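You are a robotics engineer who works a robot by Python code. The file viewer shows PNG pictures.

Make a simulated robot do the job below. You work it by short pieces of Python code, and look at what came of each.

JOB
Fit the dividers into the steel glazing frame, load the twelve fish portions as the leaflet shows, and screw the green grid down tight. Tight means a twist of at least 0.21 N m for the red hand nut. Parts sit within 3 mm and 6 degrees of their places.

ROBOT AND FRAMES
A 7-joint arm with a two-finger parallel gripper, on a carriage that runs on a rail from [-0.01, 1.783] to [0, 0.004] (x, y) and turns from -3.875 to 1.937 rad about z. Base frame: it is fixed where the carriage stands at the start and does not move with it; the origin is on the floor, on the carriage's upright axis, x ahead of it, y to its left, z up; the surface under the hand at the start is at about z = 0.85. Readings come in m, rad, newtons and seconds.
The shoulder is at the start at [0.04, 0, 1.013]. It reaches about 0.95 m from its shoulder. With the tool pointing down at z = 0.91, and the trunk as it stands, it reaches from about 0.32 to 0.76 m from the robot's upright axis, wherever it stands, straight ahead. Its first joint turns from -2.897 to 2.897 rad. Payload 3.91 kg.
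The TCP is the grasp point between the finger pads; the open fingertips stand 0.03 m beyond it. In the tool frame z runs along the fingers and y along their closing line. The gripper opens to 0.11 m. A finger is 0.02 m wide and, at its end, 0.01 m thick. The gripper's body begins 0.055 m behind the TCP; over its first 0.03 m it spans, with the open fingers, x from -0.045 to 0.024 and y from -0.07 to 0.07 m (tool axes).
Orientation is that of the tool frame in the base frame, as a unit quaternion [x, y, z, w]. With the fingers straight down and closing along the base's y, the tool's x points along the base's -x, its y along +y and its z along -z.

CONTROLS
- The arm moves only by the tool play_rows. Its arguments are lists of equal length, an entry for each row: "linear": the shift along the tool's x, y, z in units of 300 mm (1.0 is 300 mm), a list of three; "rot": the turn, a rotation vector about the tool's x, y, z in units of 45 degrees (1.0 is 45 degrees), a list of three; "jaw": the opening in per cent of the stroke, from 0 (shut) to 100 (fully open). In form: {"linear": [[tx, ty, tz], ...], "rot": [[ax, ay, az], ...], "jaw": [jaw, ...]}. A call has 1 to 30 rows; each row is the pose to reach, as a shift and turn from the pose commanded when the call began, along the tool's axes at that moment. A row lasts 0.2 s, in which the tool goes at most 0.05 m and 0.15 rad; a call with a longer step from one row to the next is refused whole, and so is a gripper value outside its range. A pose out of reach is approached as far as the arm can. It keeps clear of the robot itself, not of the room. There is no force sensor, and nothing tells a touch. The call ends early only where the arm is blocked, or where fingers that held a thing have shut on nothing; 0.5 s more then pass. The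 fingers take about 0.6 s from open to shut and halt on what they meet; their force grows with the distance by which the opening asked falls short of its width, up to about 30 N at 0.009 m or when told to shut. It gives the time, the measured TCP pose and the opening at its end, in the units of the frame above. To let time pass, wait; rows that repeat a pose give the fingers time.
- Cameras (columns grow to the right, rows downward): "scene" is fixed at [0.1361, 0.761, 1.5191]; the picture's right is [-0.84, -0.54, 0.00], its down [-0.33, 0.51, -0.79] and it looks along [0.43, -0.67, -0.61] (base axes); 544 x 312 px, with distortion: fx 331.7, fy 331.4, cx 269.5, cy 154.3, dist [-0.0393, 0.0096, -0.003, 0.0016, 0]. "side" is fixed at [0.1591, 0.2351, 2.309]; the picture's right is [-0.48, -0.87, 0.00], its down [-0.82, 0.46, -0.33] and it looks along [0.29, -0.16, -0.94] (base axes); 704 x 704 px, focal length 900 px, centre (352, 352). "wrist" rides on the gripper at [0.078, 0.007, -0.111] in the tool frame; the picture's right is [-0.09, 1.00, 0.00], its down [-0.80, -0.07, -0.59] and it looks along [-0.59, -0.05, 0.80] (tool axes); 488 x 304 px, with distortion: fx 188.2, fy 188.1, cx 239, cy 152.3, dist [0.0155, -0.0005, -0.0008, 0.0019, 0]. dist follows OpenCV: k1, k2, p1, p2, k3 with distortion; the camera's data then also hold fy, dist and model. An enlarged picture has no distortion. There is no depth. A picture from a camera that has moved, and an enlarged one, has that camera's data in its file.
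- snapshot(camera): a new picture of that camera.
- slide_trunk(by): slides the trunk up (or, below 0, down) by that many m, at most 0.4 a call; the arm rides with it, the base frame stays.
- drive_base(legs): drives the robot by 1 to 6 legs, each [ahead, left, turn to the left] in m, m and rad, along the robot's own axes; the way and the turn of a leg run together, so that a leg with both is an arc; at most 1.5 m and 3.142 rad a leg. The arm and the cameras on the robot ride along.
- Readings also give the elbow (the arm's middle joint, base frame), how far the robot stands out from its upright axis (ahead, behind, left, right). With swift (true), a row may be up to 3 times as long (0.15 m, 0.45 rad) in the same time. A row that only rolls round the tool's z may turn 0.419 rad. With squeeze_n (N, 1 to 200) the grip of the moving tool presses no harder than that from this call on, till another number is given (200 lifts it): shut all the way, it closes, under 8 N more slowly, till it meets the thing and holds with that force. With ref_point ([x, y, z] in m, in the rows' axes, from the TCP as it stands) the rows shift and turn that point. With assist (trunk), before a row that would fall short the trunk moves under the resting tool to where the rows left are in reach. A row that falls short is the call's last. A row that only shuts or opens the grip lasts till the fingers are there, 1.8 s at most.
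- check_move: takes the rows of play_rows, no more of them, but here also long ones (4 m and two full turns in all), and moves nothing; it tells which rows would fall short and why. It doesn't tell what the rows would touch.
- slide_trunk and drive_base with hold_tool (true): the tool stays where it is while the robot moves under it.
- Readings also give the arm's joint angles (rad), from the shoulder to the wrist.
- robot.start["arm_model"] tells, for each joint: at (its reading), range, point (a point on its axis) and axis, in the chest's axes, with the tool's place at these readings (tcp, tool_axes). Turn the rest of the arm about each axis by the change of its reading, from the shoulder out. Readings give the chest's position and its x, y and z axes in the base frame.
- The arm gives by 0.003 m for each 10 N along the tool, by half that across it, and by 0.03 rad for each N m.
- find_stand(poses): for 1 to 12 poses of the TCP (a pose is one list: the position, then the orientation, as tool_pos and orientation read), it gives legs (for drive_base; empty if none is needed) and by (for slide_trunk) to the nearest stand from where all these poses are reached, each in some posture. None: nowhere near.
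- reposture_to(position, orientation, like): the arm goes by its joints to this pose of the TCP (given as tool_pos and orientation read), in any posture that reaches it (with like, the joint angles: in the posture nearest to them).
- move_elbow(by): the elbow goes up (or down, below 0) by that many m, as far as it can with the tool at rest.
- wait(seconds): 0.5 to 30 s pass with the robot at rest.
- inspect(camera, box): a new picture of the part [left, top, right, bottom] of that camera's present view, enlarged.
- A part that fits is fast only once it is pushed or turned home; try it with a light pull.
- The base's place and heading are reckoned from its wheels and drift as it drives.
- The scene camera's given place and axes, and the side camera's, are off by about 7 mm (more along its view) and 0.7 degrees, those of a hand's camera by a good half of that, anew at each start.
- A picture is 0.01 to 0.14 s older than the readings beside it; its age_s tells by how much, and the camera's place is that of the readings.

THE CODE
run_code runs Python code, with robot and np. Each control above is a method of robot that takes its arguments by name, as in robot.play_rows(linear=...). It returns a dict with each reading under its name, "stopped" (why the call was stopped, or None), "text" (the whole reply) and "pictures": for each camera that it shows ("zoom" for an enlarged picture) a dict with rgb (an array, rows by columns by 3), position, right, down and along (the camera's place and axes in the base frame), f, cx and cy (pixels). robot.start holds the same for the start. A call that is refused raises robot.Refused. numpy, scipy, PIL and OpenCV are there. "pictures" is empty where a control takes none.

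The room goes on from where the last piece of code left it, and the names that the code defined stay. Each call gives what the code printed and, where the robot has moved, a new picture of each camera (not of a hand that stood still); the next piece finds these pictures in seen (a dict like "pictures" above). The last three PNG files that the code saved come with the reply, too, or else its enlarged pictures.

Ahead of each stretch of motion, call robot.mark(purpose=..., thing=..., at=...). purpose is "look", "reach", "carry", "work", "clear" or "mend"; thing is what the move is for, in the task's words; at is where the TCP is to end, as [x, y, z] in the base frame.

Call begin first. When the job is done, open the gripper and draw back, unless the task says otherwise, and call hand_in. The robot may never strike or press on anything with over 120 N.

Request:
begin()

```text
The code runs in /workdir/runs/start0.
time: 0.0
tool_pos: [0.4344, -0.3809, 1.1158]
orientation: [-0.001, 1.0, 0.0, 0.0]
gripper_width: 0.1101
joint angles: [0.852, 0.415, 0.12, 1.33, -0.049, 1.398, -0.733]
elbow: [0.1687, -0.1397, 1.3439]
trunk travel left (down, up): [-0.458, 0.132]
robot x, y, heading: [0.0016, 0.0032, -0.0]
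stands out: [0.489, 0.209, 1.994, 0.451]
chest position: [0.0001, -0.0002, 1.0128]
chest axes: [[1.0, 0.0, 0.0], [0.0, 1.0, 0.0], [0.0, 0.0, 1.0]]
at 0 s; pictures: scene, wrist, side
```

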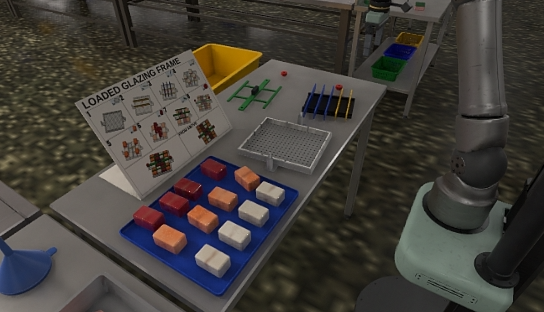

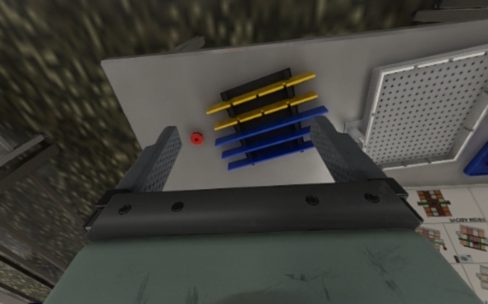

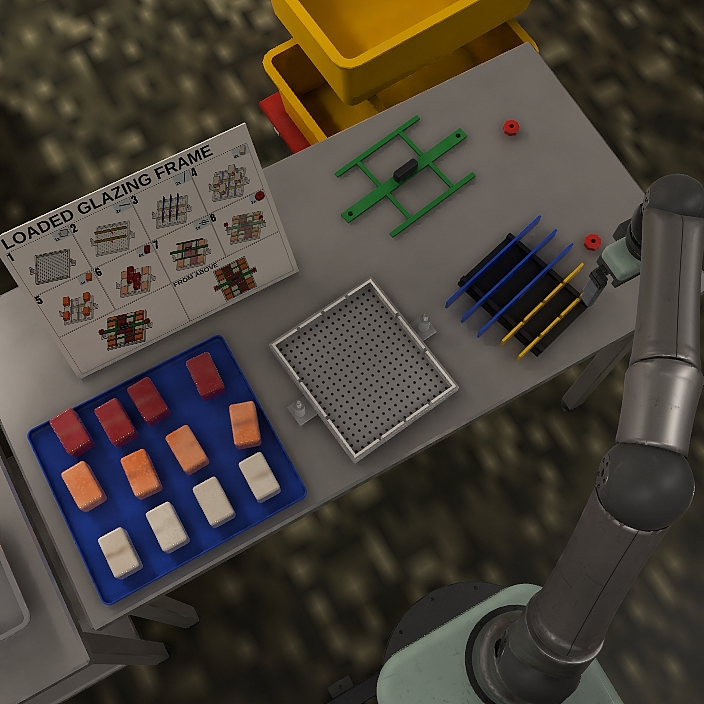

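```python
print(robot.start.keys())
print(robot.start['arm_model'])
for k,v in robot.start['pictures'].items():
    print(k,{a:b for a,b in v.items() if a!='rgb'})
r=robot.inspect(camera="scene", box=[70,45,240,205])
print(r['text'])
z=r['pictures']['zoom']; print({a:b for a,b in z.items() if a!='rgb'}, z['rgb'].shape)
r=robot.inspect(camera="side", box=[0,110,300,390])
```

```text
dict_keys(['stopped', 'text', 'time', 'tool_pos', 'orientation', 'gripper_width', 'joint angles', 'elbow', 'trunk travel left (down, up)', 'robot x, y, heading', 'stands out', 'chest position', 'chest axes', 'pictures', 'arm_model'])
{'at': [0.85102, 0.41521, 0.1199, 1.33064, -0.04887, 1.39853, -0.73269], 'range': [[-2.86234, 2.86234], [-1.46608, 2.05949], [-2.56563, 2.56563], [0.03491, 2.56563], [-2.86234, 2.86234], [-2.00713, 2.00713], [-3.00197, 3.00197]], 'point': [[0.04, 0.0, -0.16], [0.04, 0.0, 0.0], [0.0703, -0.0346, 0.1043], [0.1671, -0.1381, 0.3326], [0.255, -0.2198, 0.35], [0.4343, -0.3811, 0.3081], [0.4343, -0.3811, 0.2381]], 'axis': [[0.0, 0.0, -1.0], [0.752, 0.6592, 0.0], [0.2659, -0.3034, 0.915], [0.6745, 0.7367, 0.0483], [0.7323, -0.6591, -0.1713], [0.669, 0.7432, 0.0], [0.0001, 0.0, -1.0]], 'slides': [False, False, False, False, False, False, False], 'tcp': [0.4343, -0.3811, 0.1031], 'tool_axes': [[-1.0, 0.0002, -0.0001], [0.0002, 1.0, 0.0], [0.0001, 0.0, -1.0]]}
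scene {'position': array([0.1361, 0.761 , 1.5191]), 'right': array([-0.8426, -0.5385,  0.    ]), 'down': array([-0.3288,  0.5146, -0.7919]), 'along': array([ 0.4264, -0.6673, -0.6107]), 'f': 331.7, 'cx': 269.5, 'cy': 154.3, 'fy': 331.4, 'dist': array([-0.0393,  0.0096, -0.003 ,  0.0016,  0.    ]), 'model': 'radial', 'age_s': 0.101}
wrist {'position': array([ 0.3561, -0.3744,  1.2283]), 'right': array([ 8.810e-02,  9.961e-01, -4.000e-04]), 'down': array([ 0.8011, -0.0706,  0.5943]), 'along': array([ 0.592 , -0.0527, -0.8042]), 'f': 188.2, 'cx': 239.0, 'cy': 152.3, 'fy': 188.1, 'dist': array([ 0.0155, -0.0005, -0.0008,  0.0019,  0.    ]), 'model': 'radial', 'age_s': 0.031}
side {'position': array([0.1591, 0.2351, 2.309 ]), 'right': array([-0.4848, -0.8746,  0.    ]), 'down': array([-0.8243,  0.4568, -0.3345]), 'along': array([ 0.2926, -0.1622, -0.9424]), 'f': 900.5, 'cx': 352.0, 'cy': 352.0, 'age_s': 0.063}
1.93 times; it has an f, cx and cy of its own
{'position': array([0.1361, 0.761 , 1.5191]), 'right': array([-0.8426, -0.5385,  0.    ]), 'down': array([-0.3288,  0.5146, -0.7919]), 'along': array([ 0.4264, -0.6673, -0.6107]), 'f': 639.0, 'cx': 496.1, 'cy': 213.3, 'age_s': 0.101} (314, 544, 3)
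at 0 s; pictures: 002_zoom.png, 003_zoom.png
```

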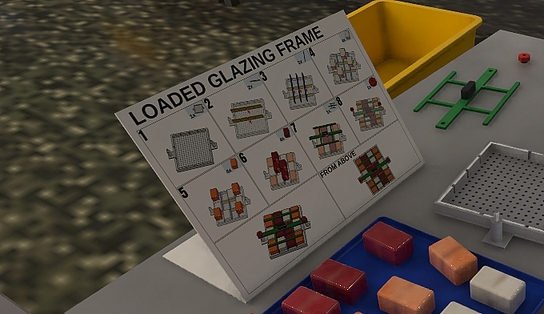

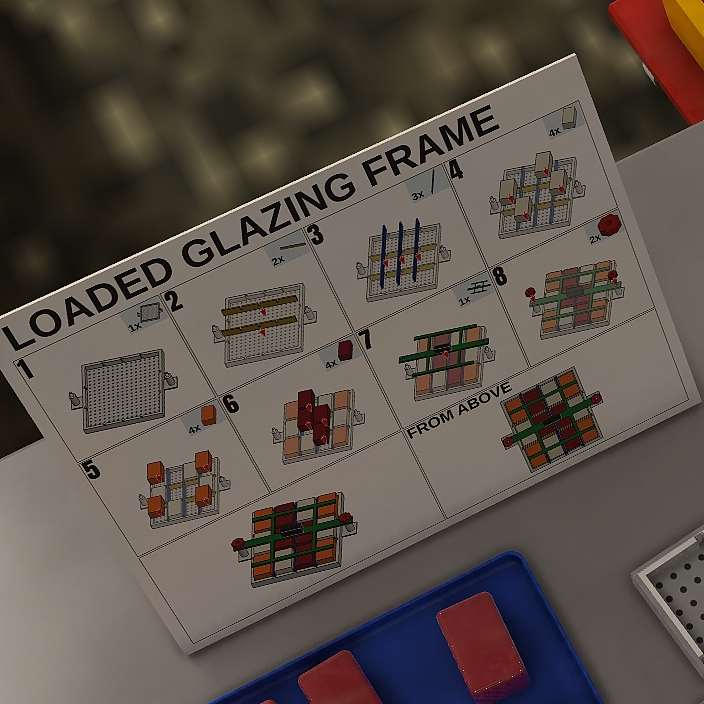

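```python
from PIL import Image
import cv2
def zoom(cam,box,name=None):
    r=robot.inspect(camera=cam, box=box)
    z=r['pictures']['zoom']
    if name: Image.fromarray(z['rgb']).save(name)
    return z
z1=zoom('side',[160,205,277,322],'a.png')
z2=zoom('side',[150,135,267,252],'b.png')
z3=zoom('side',[50,240,167,357],'c.png')
print(z1['f'])
```

```text
5418.3
at 0 s; pictures: a.png, b.png, c.png
```

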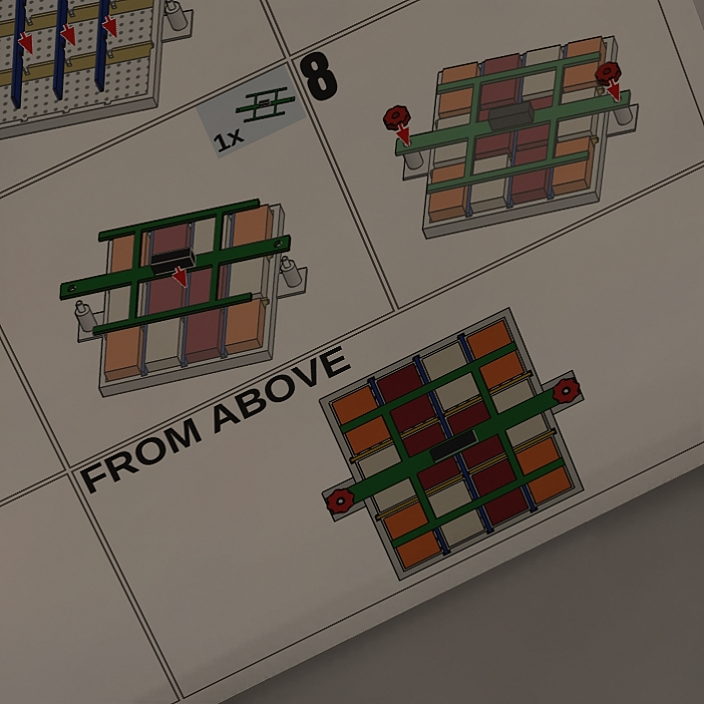

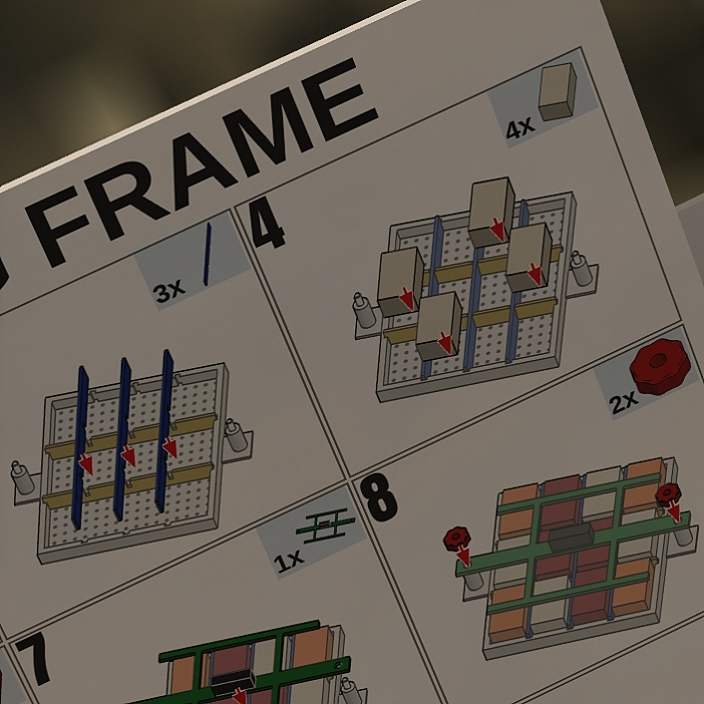

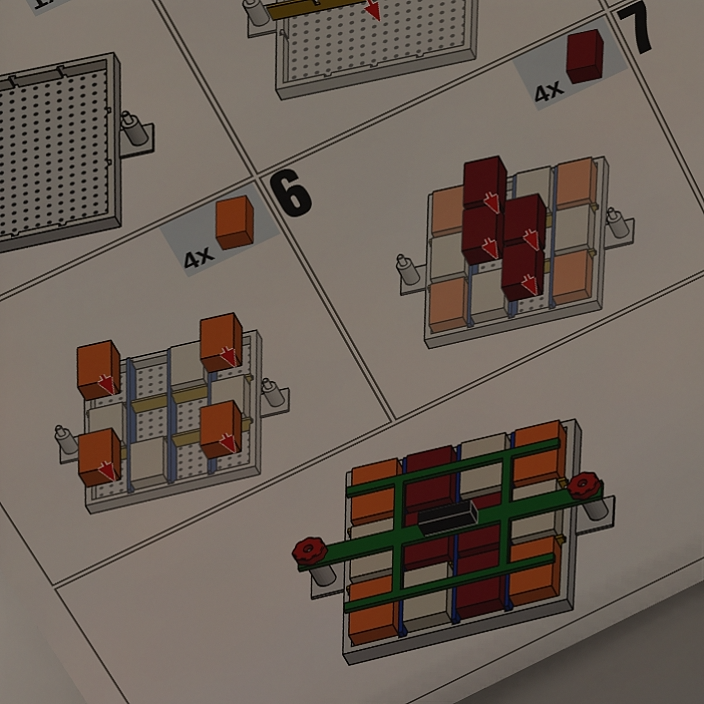

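```python
z1=zoom('side',[25,185,142,302],'a.png')
zF=zoom('side',[260,265,470,475],'b.png')
zD=zoom('side',[435,200,605,370],'c.png')
```

```text
at 0 s; pictures: a.png, b.png, c.png
```

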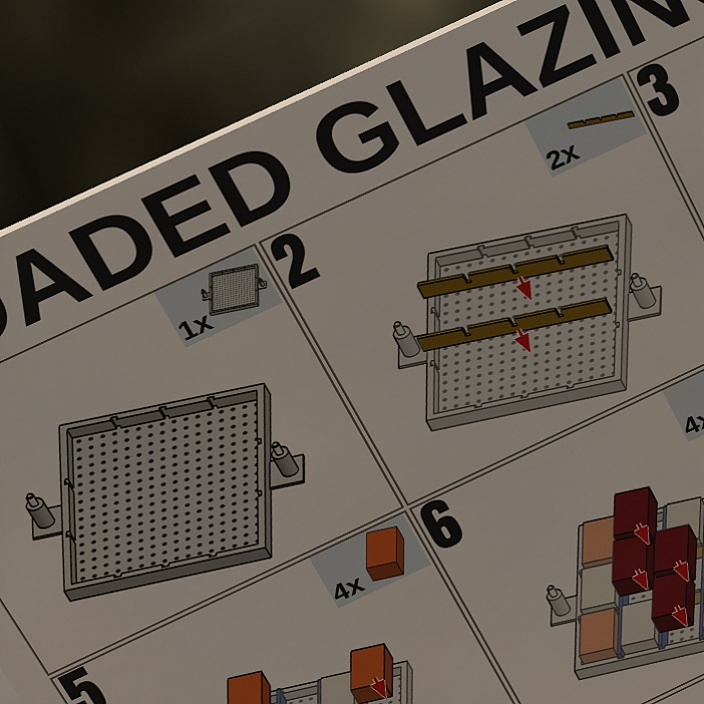

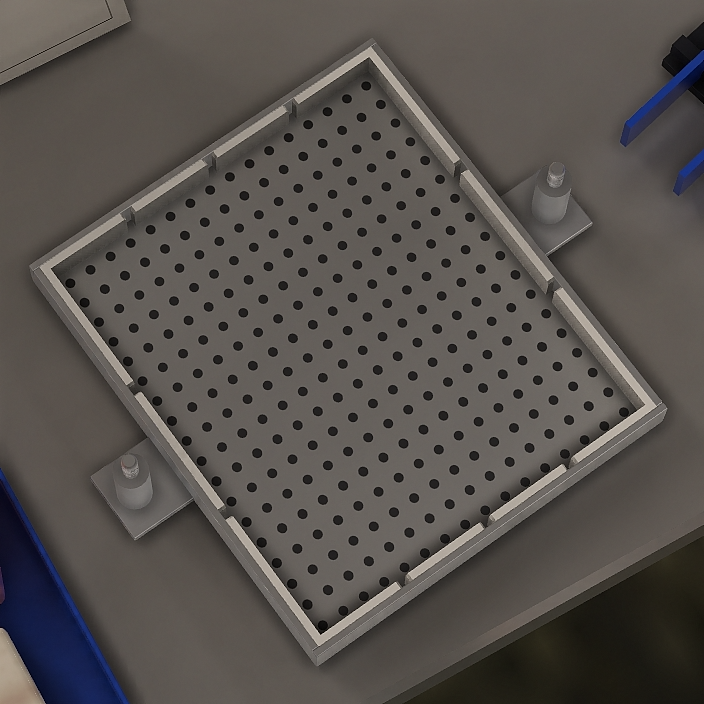

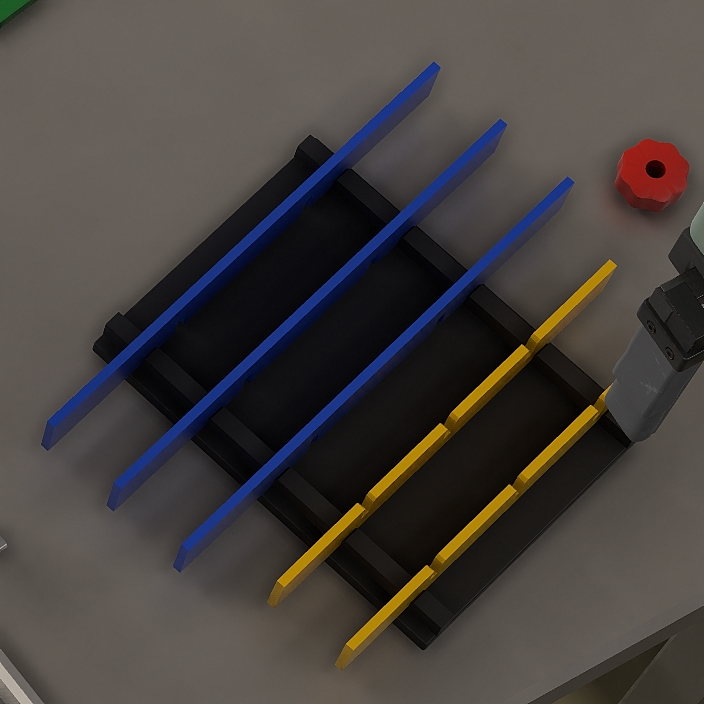

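```python
sF=zoom('scene',[232,110,340,180],'a.png')
sD=zoom('scene',[280,72,371,124],'b.png')
wD=zoom('wrist',[180,55,350,180],'c.png')
for z in (sF,sD,wD): print({a:b for a,b in z.items() if a!='rgb'}, z['rgb'].shape)
```

```text
{'position': array([0.1361, 0.761 , 1.5191]), 'right': array([-0.8426, -0.5385,  0.    ]), 'down': array([-0.3288,  0.5146, -0.7919]), 'along': array([ 0.4264, -0.6673, -0.6107]), 'f': 1481.0, 'cx': 198.2, 'cy': 198.1, 'age_s': 0.101} (314, 544, 3)
{'position': array([0.1361, 0.761 , 1.5191]), 'right': array([-0.8426, -0.5385,  0.    ]), 'down': array([-0.3288,  0.5146, -0.7919]), 'along': array([ 0.4264, -0.6673, -0.6107]), 'f': 1976.6, 'cx': -62.3, 'cy': 492.9, 'age_s': 0.101} (314, 544, 3)
{'position': array([ 0.3561, -0.3744,  1.2283]), 'right': array([ 8.810e-02,  9.961e-01, -4.000e-04]), 'down': array([ 0.8011, -0.0706,  0.5943]), 'along': array([ 0.592 , -0.0527, -0.8042]), 'f': 466.1, 'cx': 180.7, 'cy': 239.6, 'age_s': 0.031} (308, 488, 3)
at 0 s; pictures: a.png, b.png, c.png
```

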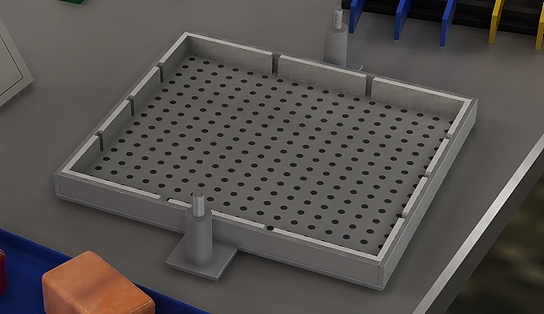

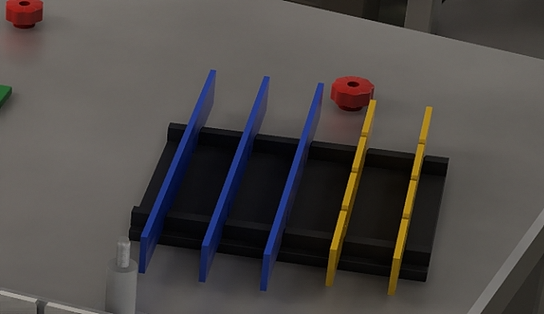

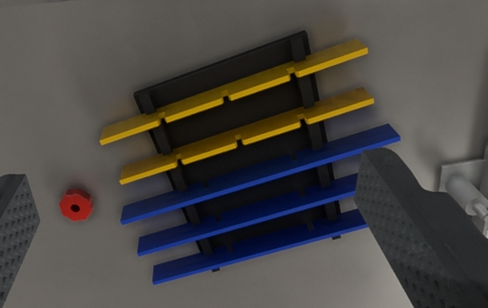

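```python
import time, pickle
from scipy.spatial.transform import Rotation as Rot
from scipy.optimize import least_squares
SZ={'side':(704,704),'scene':(544,312),'wrist':(488,304)}
F0={'side':900.5,'scene':331.7,'wrist':188.2}
def mosaic(cam,box,k=6.0):
    W,H=SZ[cam]; tw,th=W/k,H/k
    l,t,r,b=box
    nx=max(1,int(np.ceil((r-l-tw)/(tw*0.9)))+1); ny=max(1,int(np.ceil((b-t-th)/(th*0.9)))+1)
    xs=np.linspace(l,max(l,r-tw),nx); ys=np.linspace(t,max(t,b-th),ny)
    tiles=[]
    for y in ys:
        for x in xs:
            x=min(x,W-tw); y=min(y,H-th)
            tiles.append(robot.inspect(camera=cam,box=[int(round(x)),int(round(y)),int(round(x+tw)),int(round(y+th))])['pictures']['zoom'])
    f=F0[cam]*k
    x0=min(-z['cx']/z['f'] for z in tiles); x1=max((z['rgb'].shape[1]-z['cx'])/z['f'] for z in tiles)
    y0=min(-z['cy']/z['f'] for z in tiles); y1=max((z['rgb'].shape[0]-z['cy'])/z['f'] for z in tiles)
    cx,cy=-x0*f,-y0*f; w,h=int((x1-x0)*f),int((y1-y0)*f)
    acc=np.zeros((h,w,3),np.float32); wt=np.zeros((h,w),np.float32)
    for z in tiles:
        s=f/z['f']; M=np.array([[s,0,cx-s*z['cx']],[0,s,cy-s*z['cy']]])
        im=cv2.warpAffine(z['rgb'].astype(np.float32),M,(w,h),flags=cv2.INTER_CUBIC,borderMode=cv2.BORDER_REPLICATE)
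        m=np.zeros(z['rgb'].shape[:2],np.float32); m[2:-2,2:-2]=1
        m=cv2.warpAffine(m,M,(w,h))
        acc+=im*m[...,None]; wt+=m
    out={a:b for a,b in tiles[0].items() if a!='rgb'}
    out.update(f=f,cx=cx,cy=cy,rgb=np.clip(acc/np.maximum(wt,1e-6)[...,None],0,255).astype(np.uint8),cam=cam)
    return out
t0=time.time()
MS=mosaic('side',[10,90,680,620])
print(time.time()-t0, MS['rgb'].shape)
MC=mosaic('scene',[110,0,420,300])
print(time.time()-t0, MC['rgb'].shape)
MW0=mosaic('wrist',[90,20,488,210],k=4)
print(time.time()-t0, MW0['rgb'].shape)
Image.fromarray(MS['rgb']).resize((1005,795)).save('a.png')
Image.fromarray(MC['rgb']).resize((MC['rgb'].shape[1]//2,MC['rgb'].shape[0]//2)).save('b.png')
Image.fromarray(MW0['rgb']).save('c.png')
print(robot.snapshot(camera='wrist')['text'])
```

```text
68.93989324569702 (3186, 4026, 3)
92.8329439163208 (1834, 1900, 3)
100.7145414352417 (760, 1560, 3)
taken
at 0 s; pictures: a.png, b.png, c.png
```

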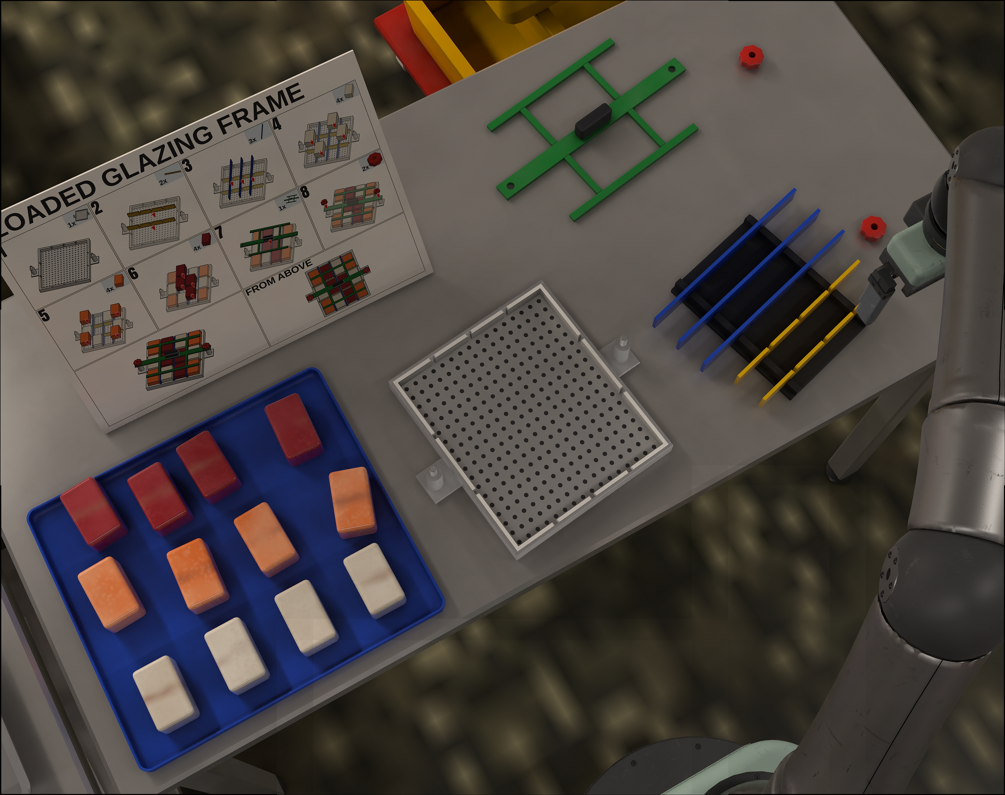

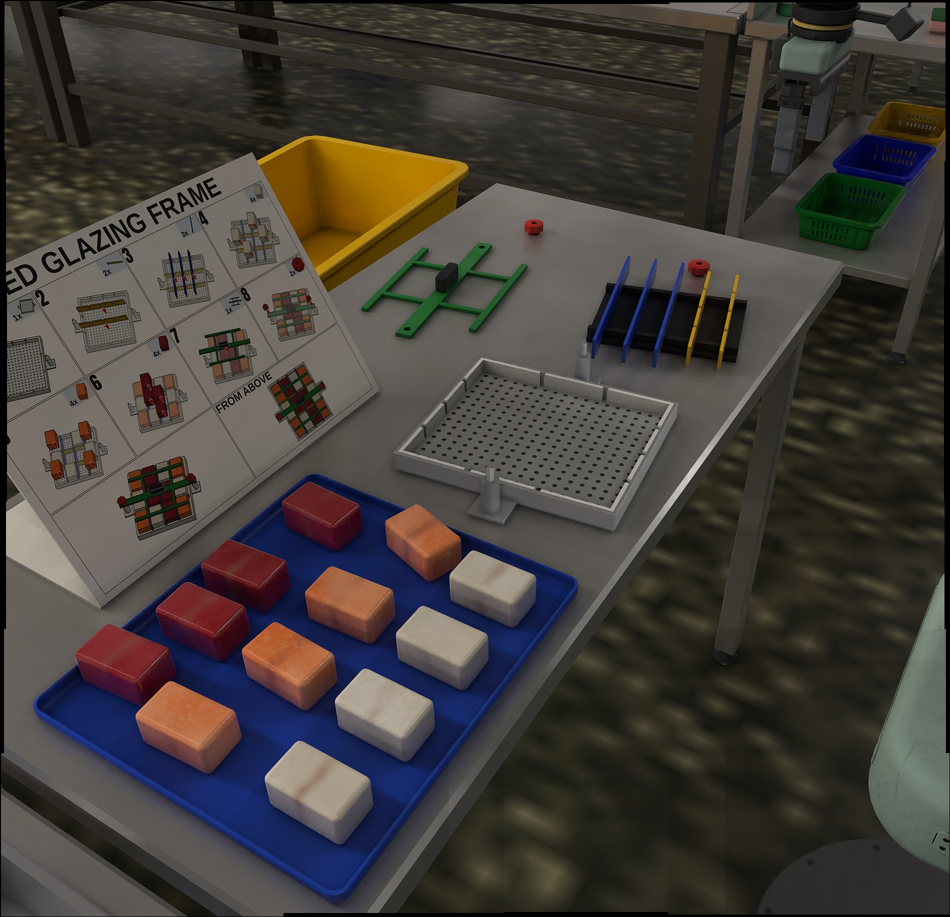

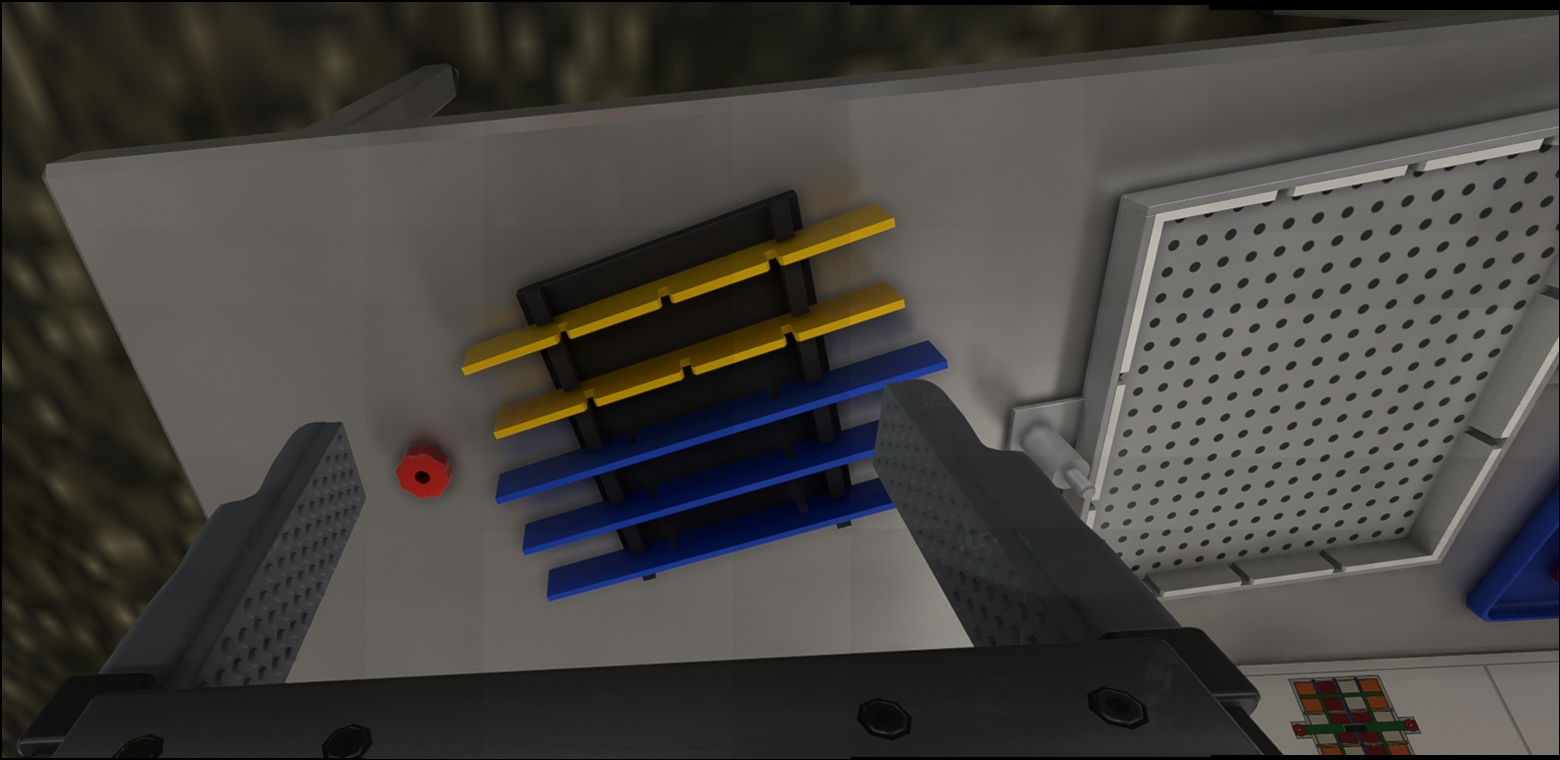

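```python
pickle.dump((MS,MC,MW0),open('m0.pkl','wb'))
from PIL import ImageDraw
def crop(M,box,name,scale=None,step=None,pts=None,lines=None,gain=1.0,gamma=1.0):
    l,t,r,b=[int(round(v)) for v in box]
    im=Image.fromarray((np.clip(M['rgb']/255.*gain,0,1)**gamma*255).astype(np.uint8)).crop((l,t,r,b))
    if scale is None: scale=min(1000/(r-l),1000/(b-t))
    im=im.resize((int((r-l)*scale),int((b-t)*scale)),Image.BICUBIC)
    d=ImageDraw.Draw(im)
    if step is None:
        step=[s for s in (5,10,20,50,100,200,500) if s*scale>=60][0]
    T=lambda p:((p[0]+0.5-l)*scale-0.5,(p[1]+0.5-t)*scale-0.5)
    for x in range((l//step+1)*step,r,step):
        X=T((x,0))[0]; d.line([(X,0),(X,8)],fill=(0,255,255)); d.text((X+2,8),str(x),fill=(0,255,255))
        for y in range((t//step+1)*step,b,step):
            Y=T((0,y))[1]; d.point([(X,Y),(X-1,Y),(X+1,Y),(X,Y-1),(X,Y+1)],fill=(0,255,255))
    for y in range((t//step+1)*step,b,step):
        Y=T((0,y))[1]; d.line([(0,Y),(8,Y)],fill=(0,255,255)); d.text((10,Y-5),str(y),fill=(0,255,255))
    if pts is not None:
        for p in pts:
            X,Y=T(p); d.line([(X-4,Y),(X+4,Y)],fill=(255,0,255)); d.line([(X,Y-4),(X,Y+4)],fill=(255,0,255))
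    if lines is not None:
        for L in lines: d.line([T(p) for p in L],fill=(0,255,0))
    if name: im.save(name)
    return im
def Rc(M):
    R=np.array([M['right'],M['down'],M['along']],float).T
    u,s,v=np.linalg.svd(R); return u@v
def proj(M,P):
    q=(np.asarray(P,float)-M['position'])@Rc(M)
    return np.stack([M['cx']+M['f']*q[...,0]/q[...,2],M['cy']+M['f']*q[...,1]/q[...,2]],-1)
def ray(M,uv):
    uv=np.asarray(uv,float)
    d=np.stack([(uv[...,0]-M['cx'])/M['f'],(uv[...,1]-M['cy'])/M['f'],np.ones(uv.shape[:-1])],-1)@Rc(M).T
    return d/np.linalg.norm(d,axis=-1,keepdims=True)
def onz(M,uv,z):
    d=ray(M,uv); s=(z-M['position'][2])/d[...,2]
    return M['position']+d*s[...,None]
def tri(obs):
    A=np.zeros((3,3));b=np.zeros(3)
    for M,uv in obs:
        d=ray(M,uv); P=np.eye(3)-np.outer(d,d); A+=P; b+=P@M['position']
    X=np.linalg.solve(A,b)
    return X,[float(np.linalg.norm(np.cross(X-M['position'],ray(M,uv)))) for M,uv in obs]
def holes(M,poly,k=31,amin=15,amax=600,th=0.72):
    g=cv2.cvtColor(M['rgb'],cv2.COLOR_RGB2GRAY).astype(np.float32)
    g=cv2.GaussianBlur(g,(0,0),0.8)
    bg=cv2.morphologyEx(g,cv2.MORPH_CLOSE,cv2.getStructuringElement(cv2.MORPH_ELLIPSE,(k,k)))
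    rr=g/np.maximum(bg,1)
    m=np.zeros(g.shape,np.uint8); cv2.fillPoly(m,[np.int32(poly)],1)
    n,lab,st,c=cv2.connectedComponentsWithStats(((rr<th)&(m>0)).astype(np.uint8))
    out=[]
    for i in range(1,n):
        if amin<=st[i,4]<=amax and st[i,4]>0.5*st[i,2]*st[i,3]:
            out.append([*c[i],st[i,4]])
    return np.array(out)
hS=holes(MS,np.array([[398,385],[541,290],[665,443],[519,548]])*4,amin=120)
hC=holes(MC,np.array([[484,364],[670,408],[611,506],[404,452]])*2,k=21)
hW=holes(MW0,np.array([[1165,222],[1558,148],[1558,280],[1430,553],[1120,590],[1095,520]]),k=25)
print(len(hS),len(hC),len(hW))
crop(MS,[1540,1100,2720,2260],'a.png',pts=hS)
crop(MC,[770,660,1380,1080],'b.png',pts=hC)
crop(MW0,[1000,100,1560,620],'c.png',pts=hW)
```

```text
287 257 262
at 0 s; pictures: a.png, b.png, c.png
```

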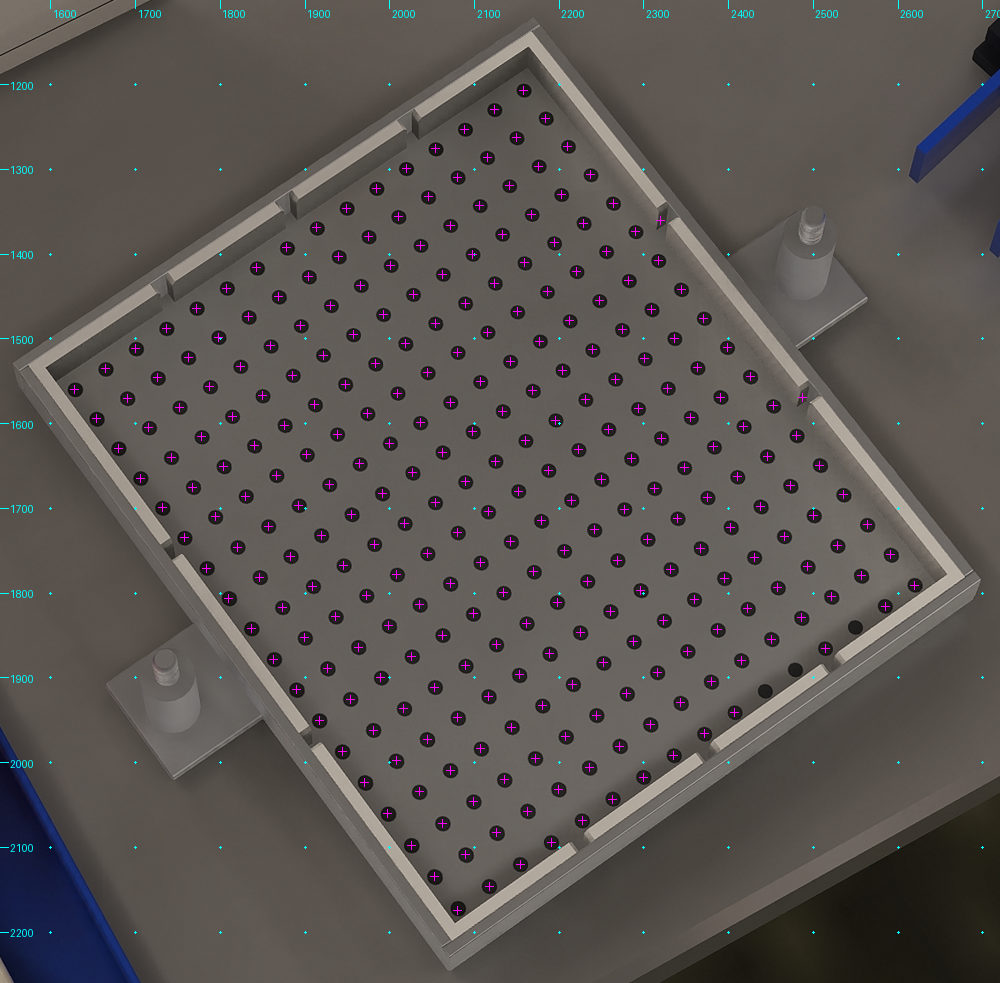

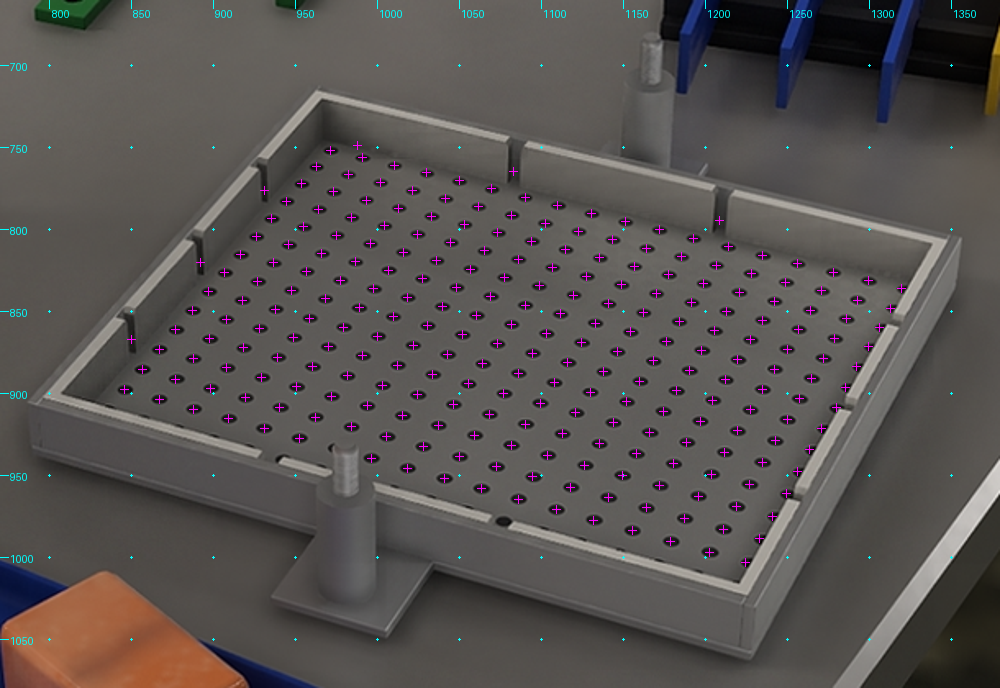

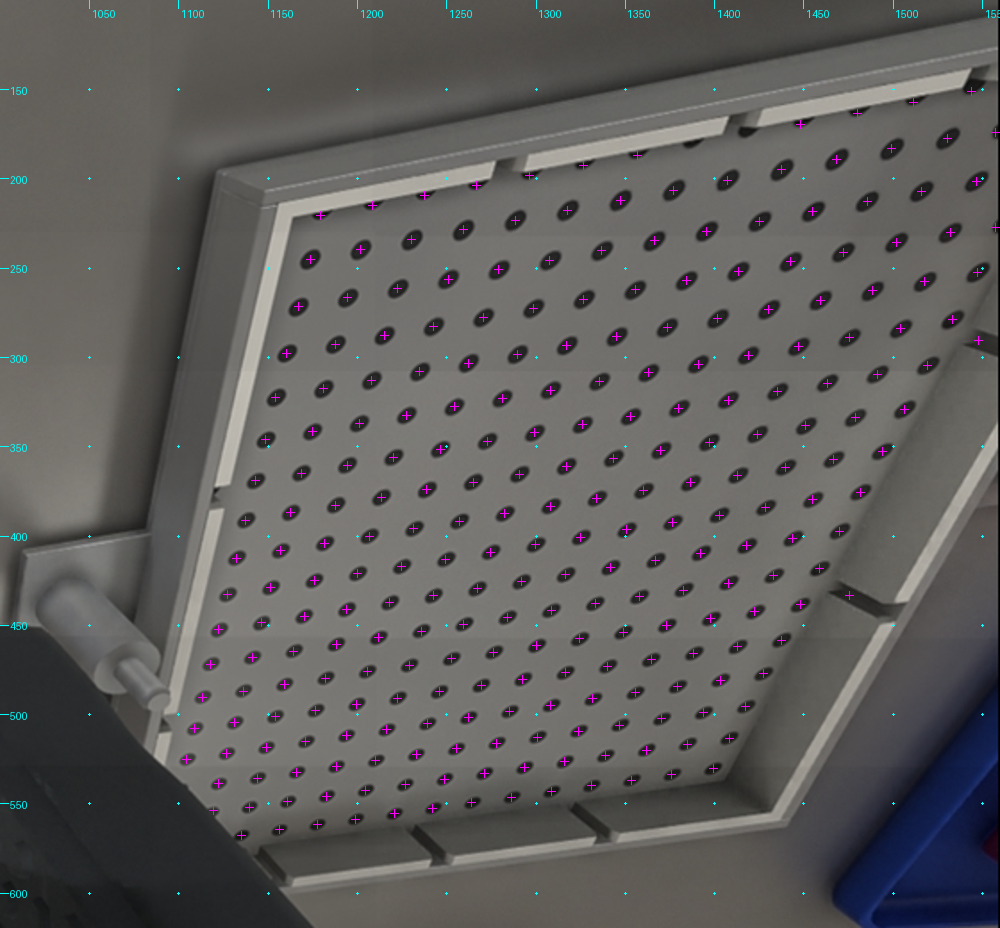

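```python
def assign(h,seed_ij,seed_px,tol=0.2,areafilter=True):
    H,_=cv2.findHomography(np.float64(seed_px),np.float64(seed_ij))
    for it in range(5):
        g=cv2.perspectiveTransform(h[None,:,:2].astype(np.float64),H)[0]
        ij=np.floor(g)+0.5
        ok=(np.abs(g-ij).max(1)<(tol if it<3 else 0.06))&(np.abs(ij[:,0])<9)&(np.abs(ij[:,1])<8)
        H,_=cv2.findHomography(h[ok,:2],ij[ok],cv2.LMEDS)
    # drop partly hidden holes by area
    e=0.5
    J=np.stack([cv2.perspectiveTransform(h[None,:,:2]+d,H)[0]-cv2.perspectiveTransform(h[None,:,:2]-d,H)[0] for d in (np.array([e,0]),np.array([0,e]))],-1)
    a=h[:,2]*np.abs(np.linalg.det(J)); med=np.median(a[ok])
    ok&=np.abs(a/med-1)<0.2
    return ij[ok],h[ok,:2]
aS=assign(hS,[[8.5,-7.5],[8.5,7.5],[-8.5,-7.5],[-8.5,7.5]],[[2158,1207],[1628,1560],[2619,1790],[2080,2173]])
aC=assign(hC,[[8.5,-7.5],[8.5,5.5],[-7.5,-7.5],[-7.5,5.5]],[[971.5,752],[846,898],[1299.5,831],[1203,997]])
aW=assign(hW,[[8.5,7.5],[-7.5,-7.5],[-7.5,4.5],[5.5,-7.5]],[[1399,530],[1173,245],[1530,177],[1104,525]])
print([len(a[0]) for a in (aS,aC,aW)])
for M,a in ((MS,aS),(MC,aC),(MW0,aW)):
    P=onz(M,a[1],0.853)
    A=np.c_[a[0],np.ones(len(P))]
    s,*_=np.linalg.lstsq(A,P[:,:2],rcond=None)
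    print(s.round(5).tolist(), np.linalg.norm(s[:2],axis=1), np.degrees(np.arctan2(s[0,1],s[0,0])),np.abs(A@s-P[:,:2]).max())
crop(MS,[2560,1220,3160,1660],'a.png')
crop(MS,[3080,720,3580,1160],'b.png')
crop(MC,[1150,490,1510,760],'c.png')
```

```text
[284, 239, 246]
[[0.01289, 0.00153], [-0.00149, 0.01243], [0.57602, -0.01722]] [0.01298223 0.01251733] 6.788146925097644 9.612252911350705e-05
[[0.01314, 0.00188], [-0.0018, 0.01288], [0.58359, -0.0443]] [0.01327637 0.01300143] 8.143487156522486 0.0006829060781271962
[[0.01317, 0.00154], [-0.0014, 0.01275], [0.57524, 0.00349]] [0.01326046 0.01282402] 6.658170196198324 0.00032262208531352865
at 0 s; pictures: a.png, b.png, c.png
```

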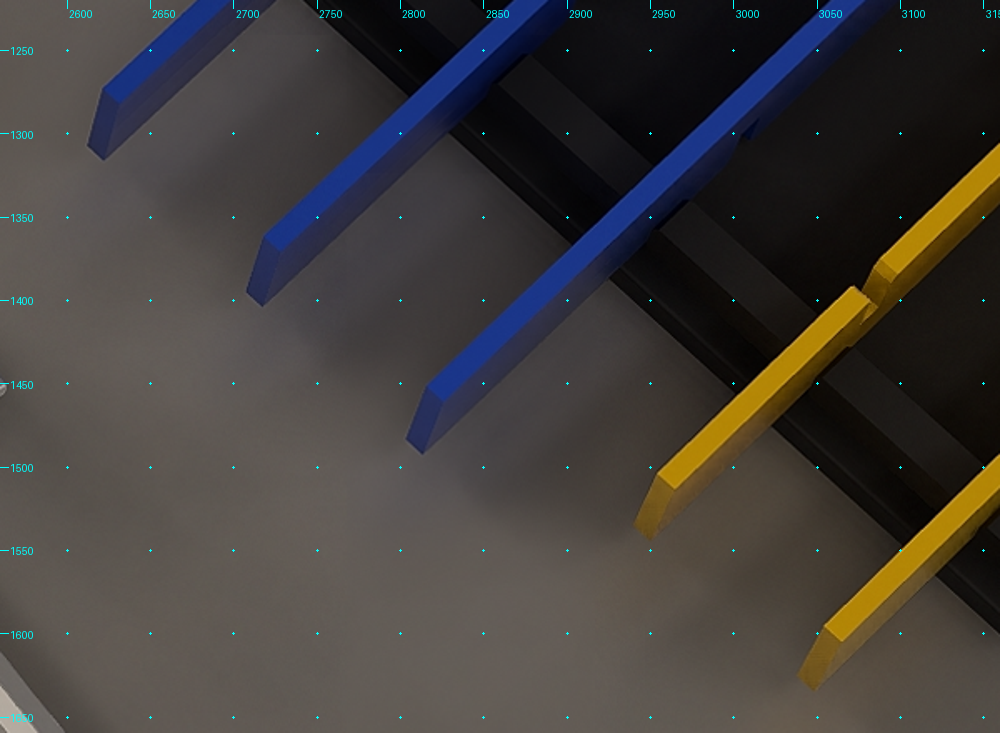

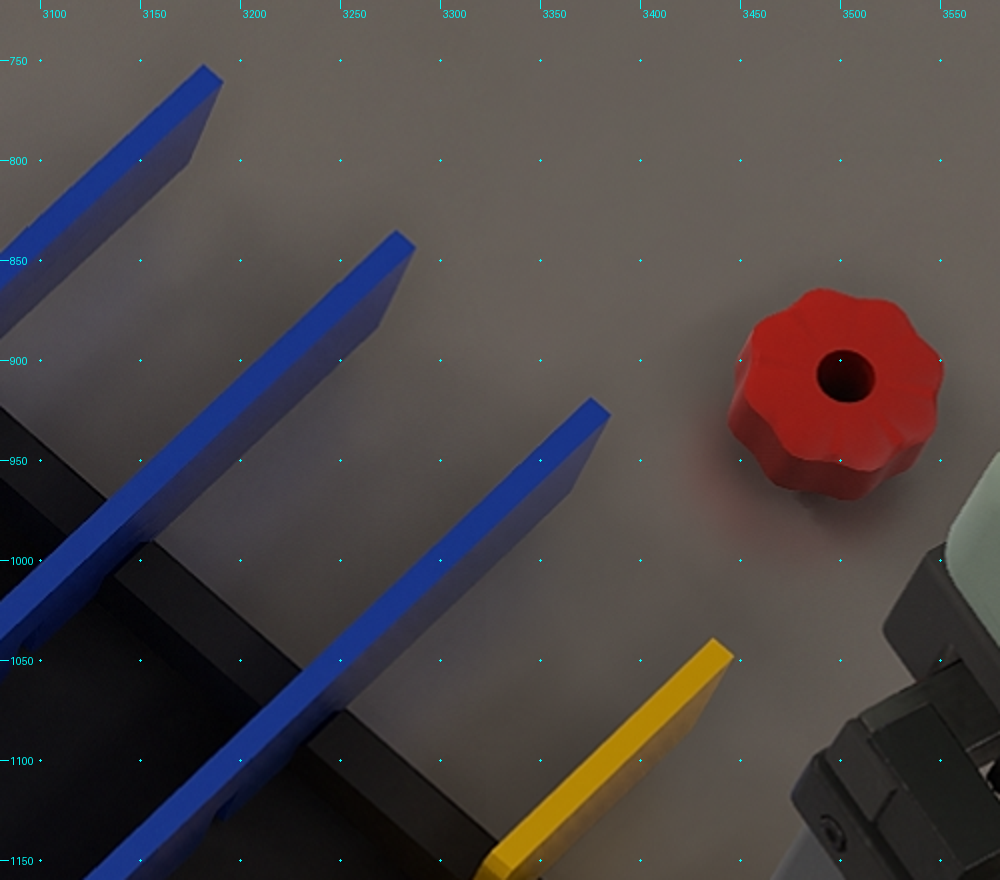

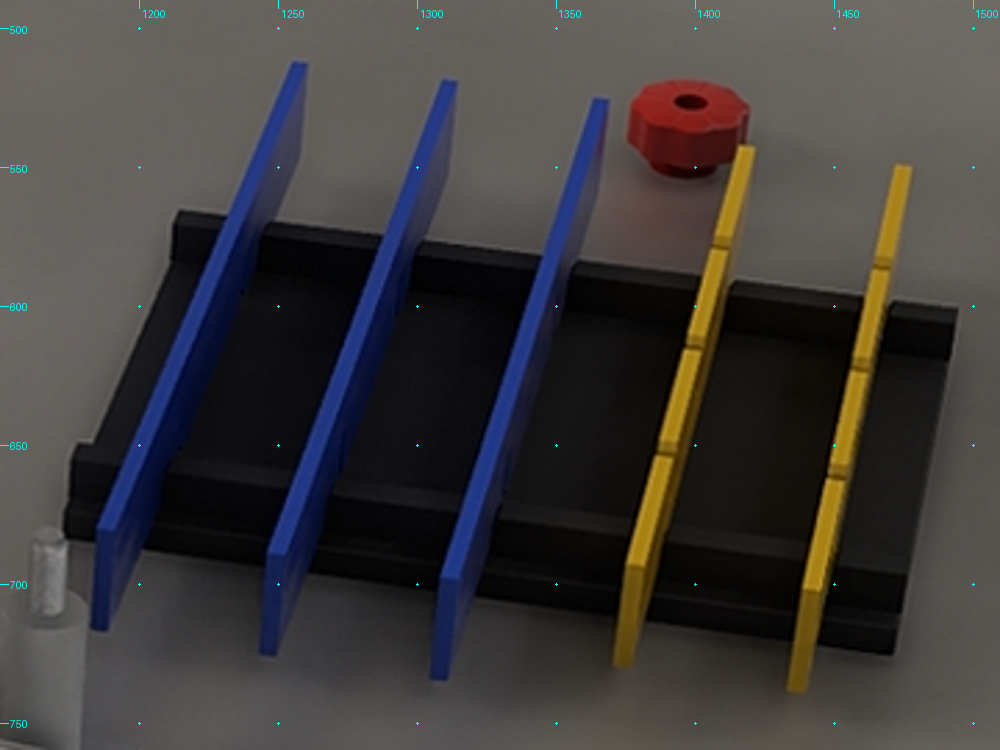

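```python
MW0b=mosaic('wrist',[120,60,380,200],k=6)
crop(MW0,[380,180,980,630],'a.png',scale=2)
a=crop(MS,[3380,760,3880,1340],None,scale=1.6,gamma=0.6); b=crop(MC,[1510,40,1740,370],None,scale=2.8,gamma=0.6)
def hcat(ims,name):
    W=sum(i.width for i in ims); H=max(i.height for i in ims); o=Image.new('RGB',(W,H)); x=0
    for i in ims: o.paste(i,(x,0)); x+=i.width
    o.save(name)
hcat([a,b],'b.png')
print(MW0b['rgb'].shape, MW0b['position'],MW0['position'])
crop(MW0b,[0,0,MW0b['rgb'].shape[1],MW0b['rgb'].shape[0]],'c.png',scale=1,gamma=0.6)
```

```text
(839, 1551, 3) [ 0.3561 -0.3744  1.2283] [ 0.3561 -0.3744  1.2283]
at 0 s; pictures: a.png, b.png, c.png
```

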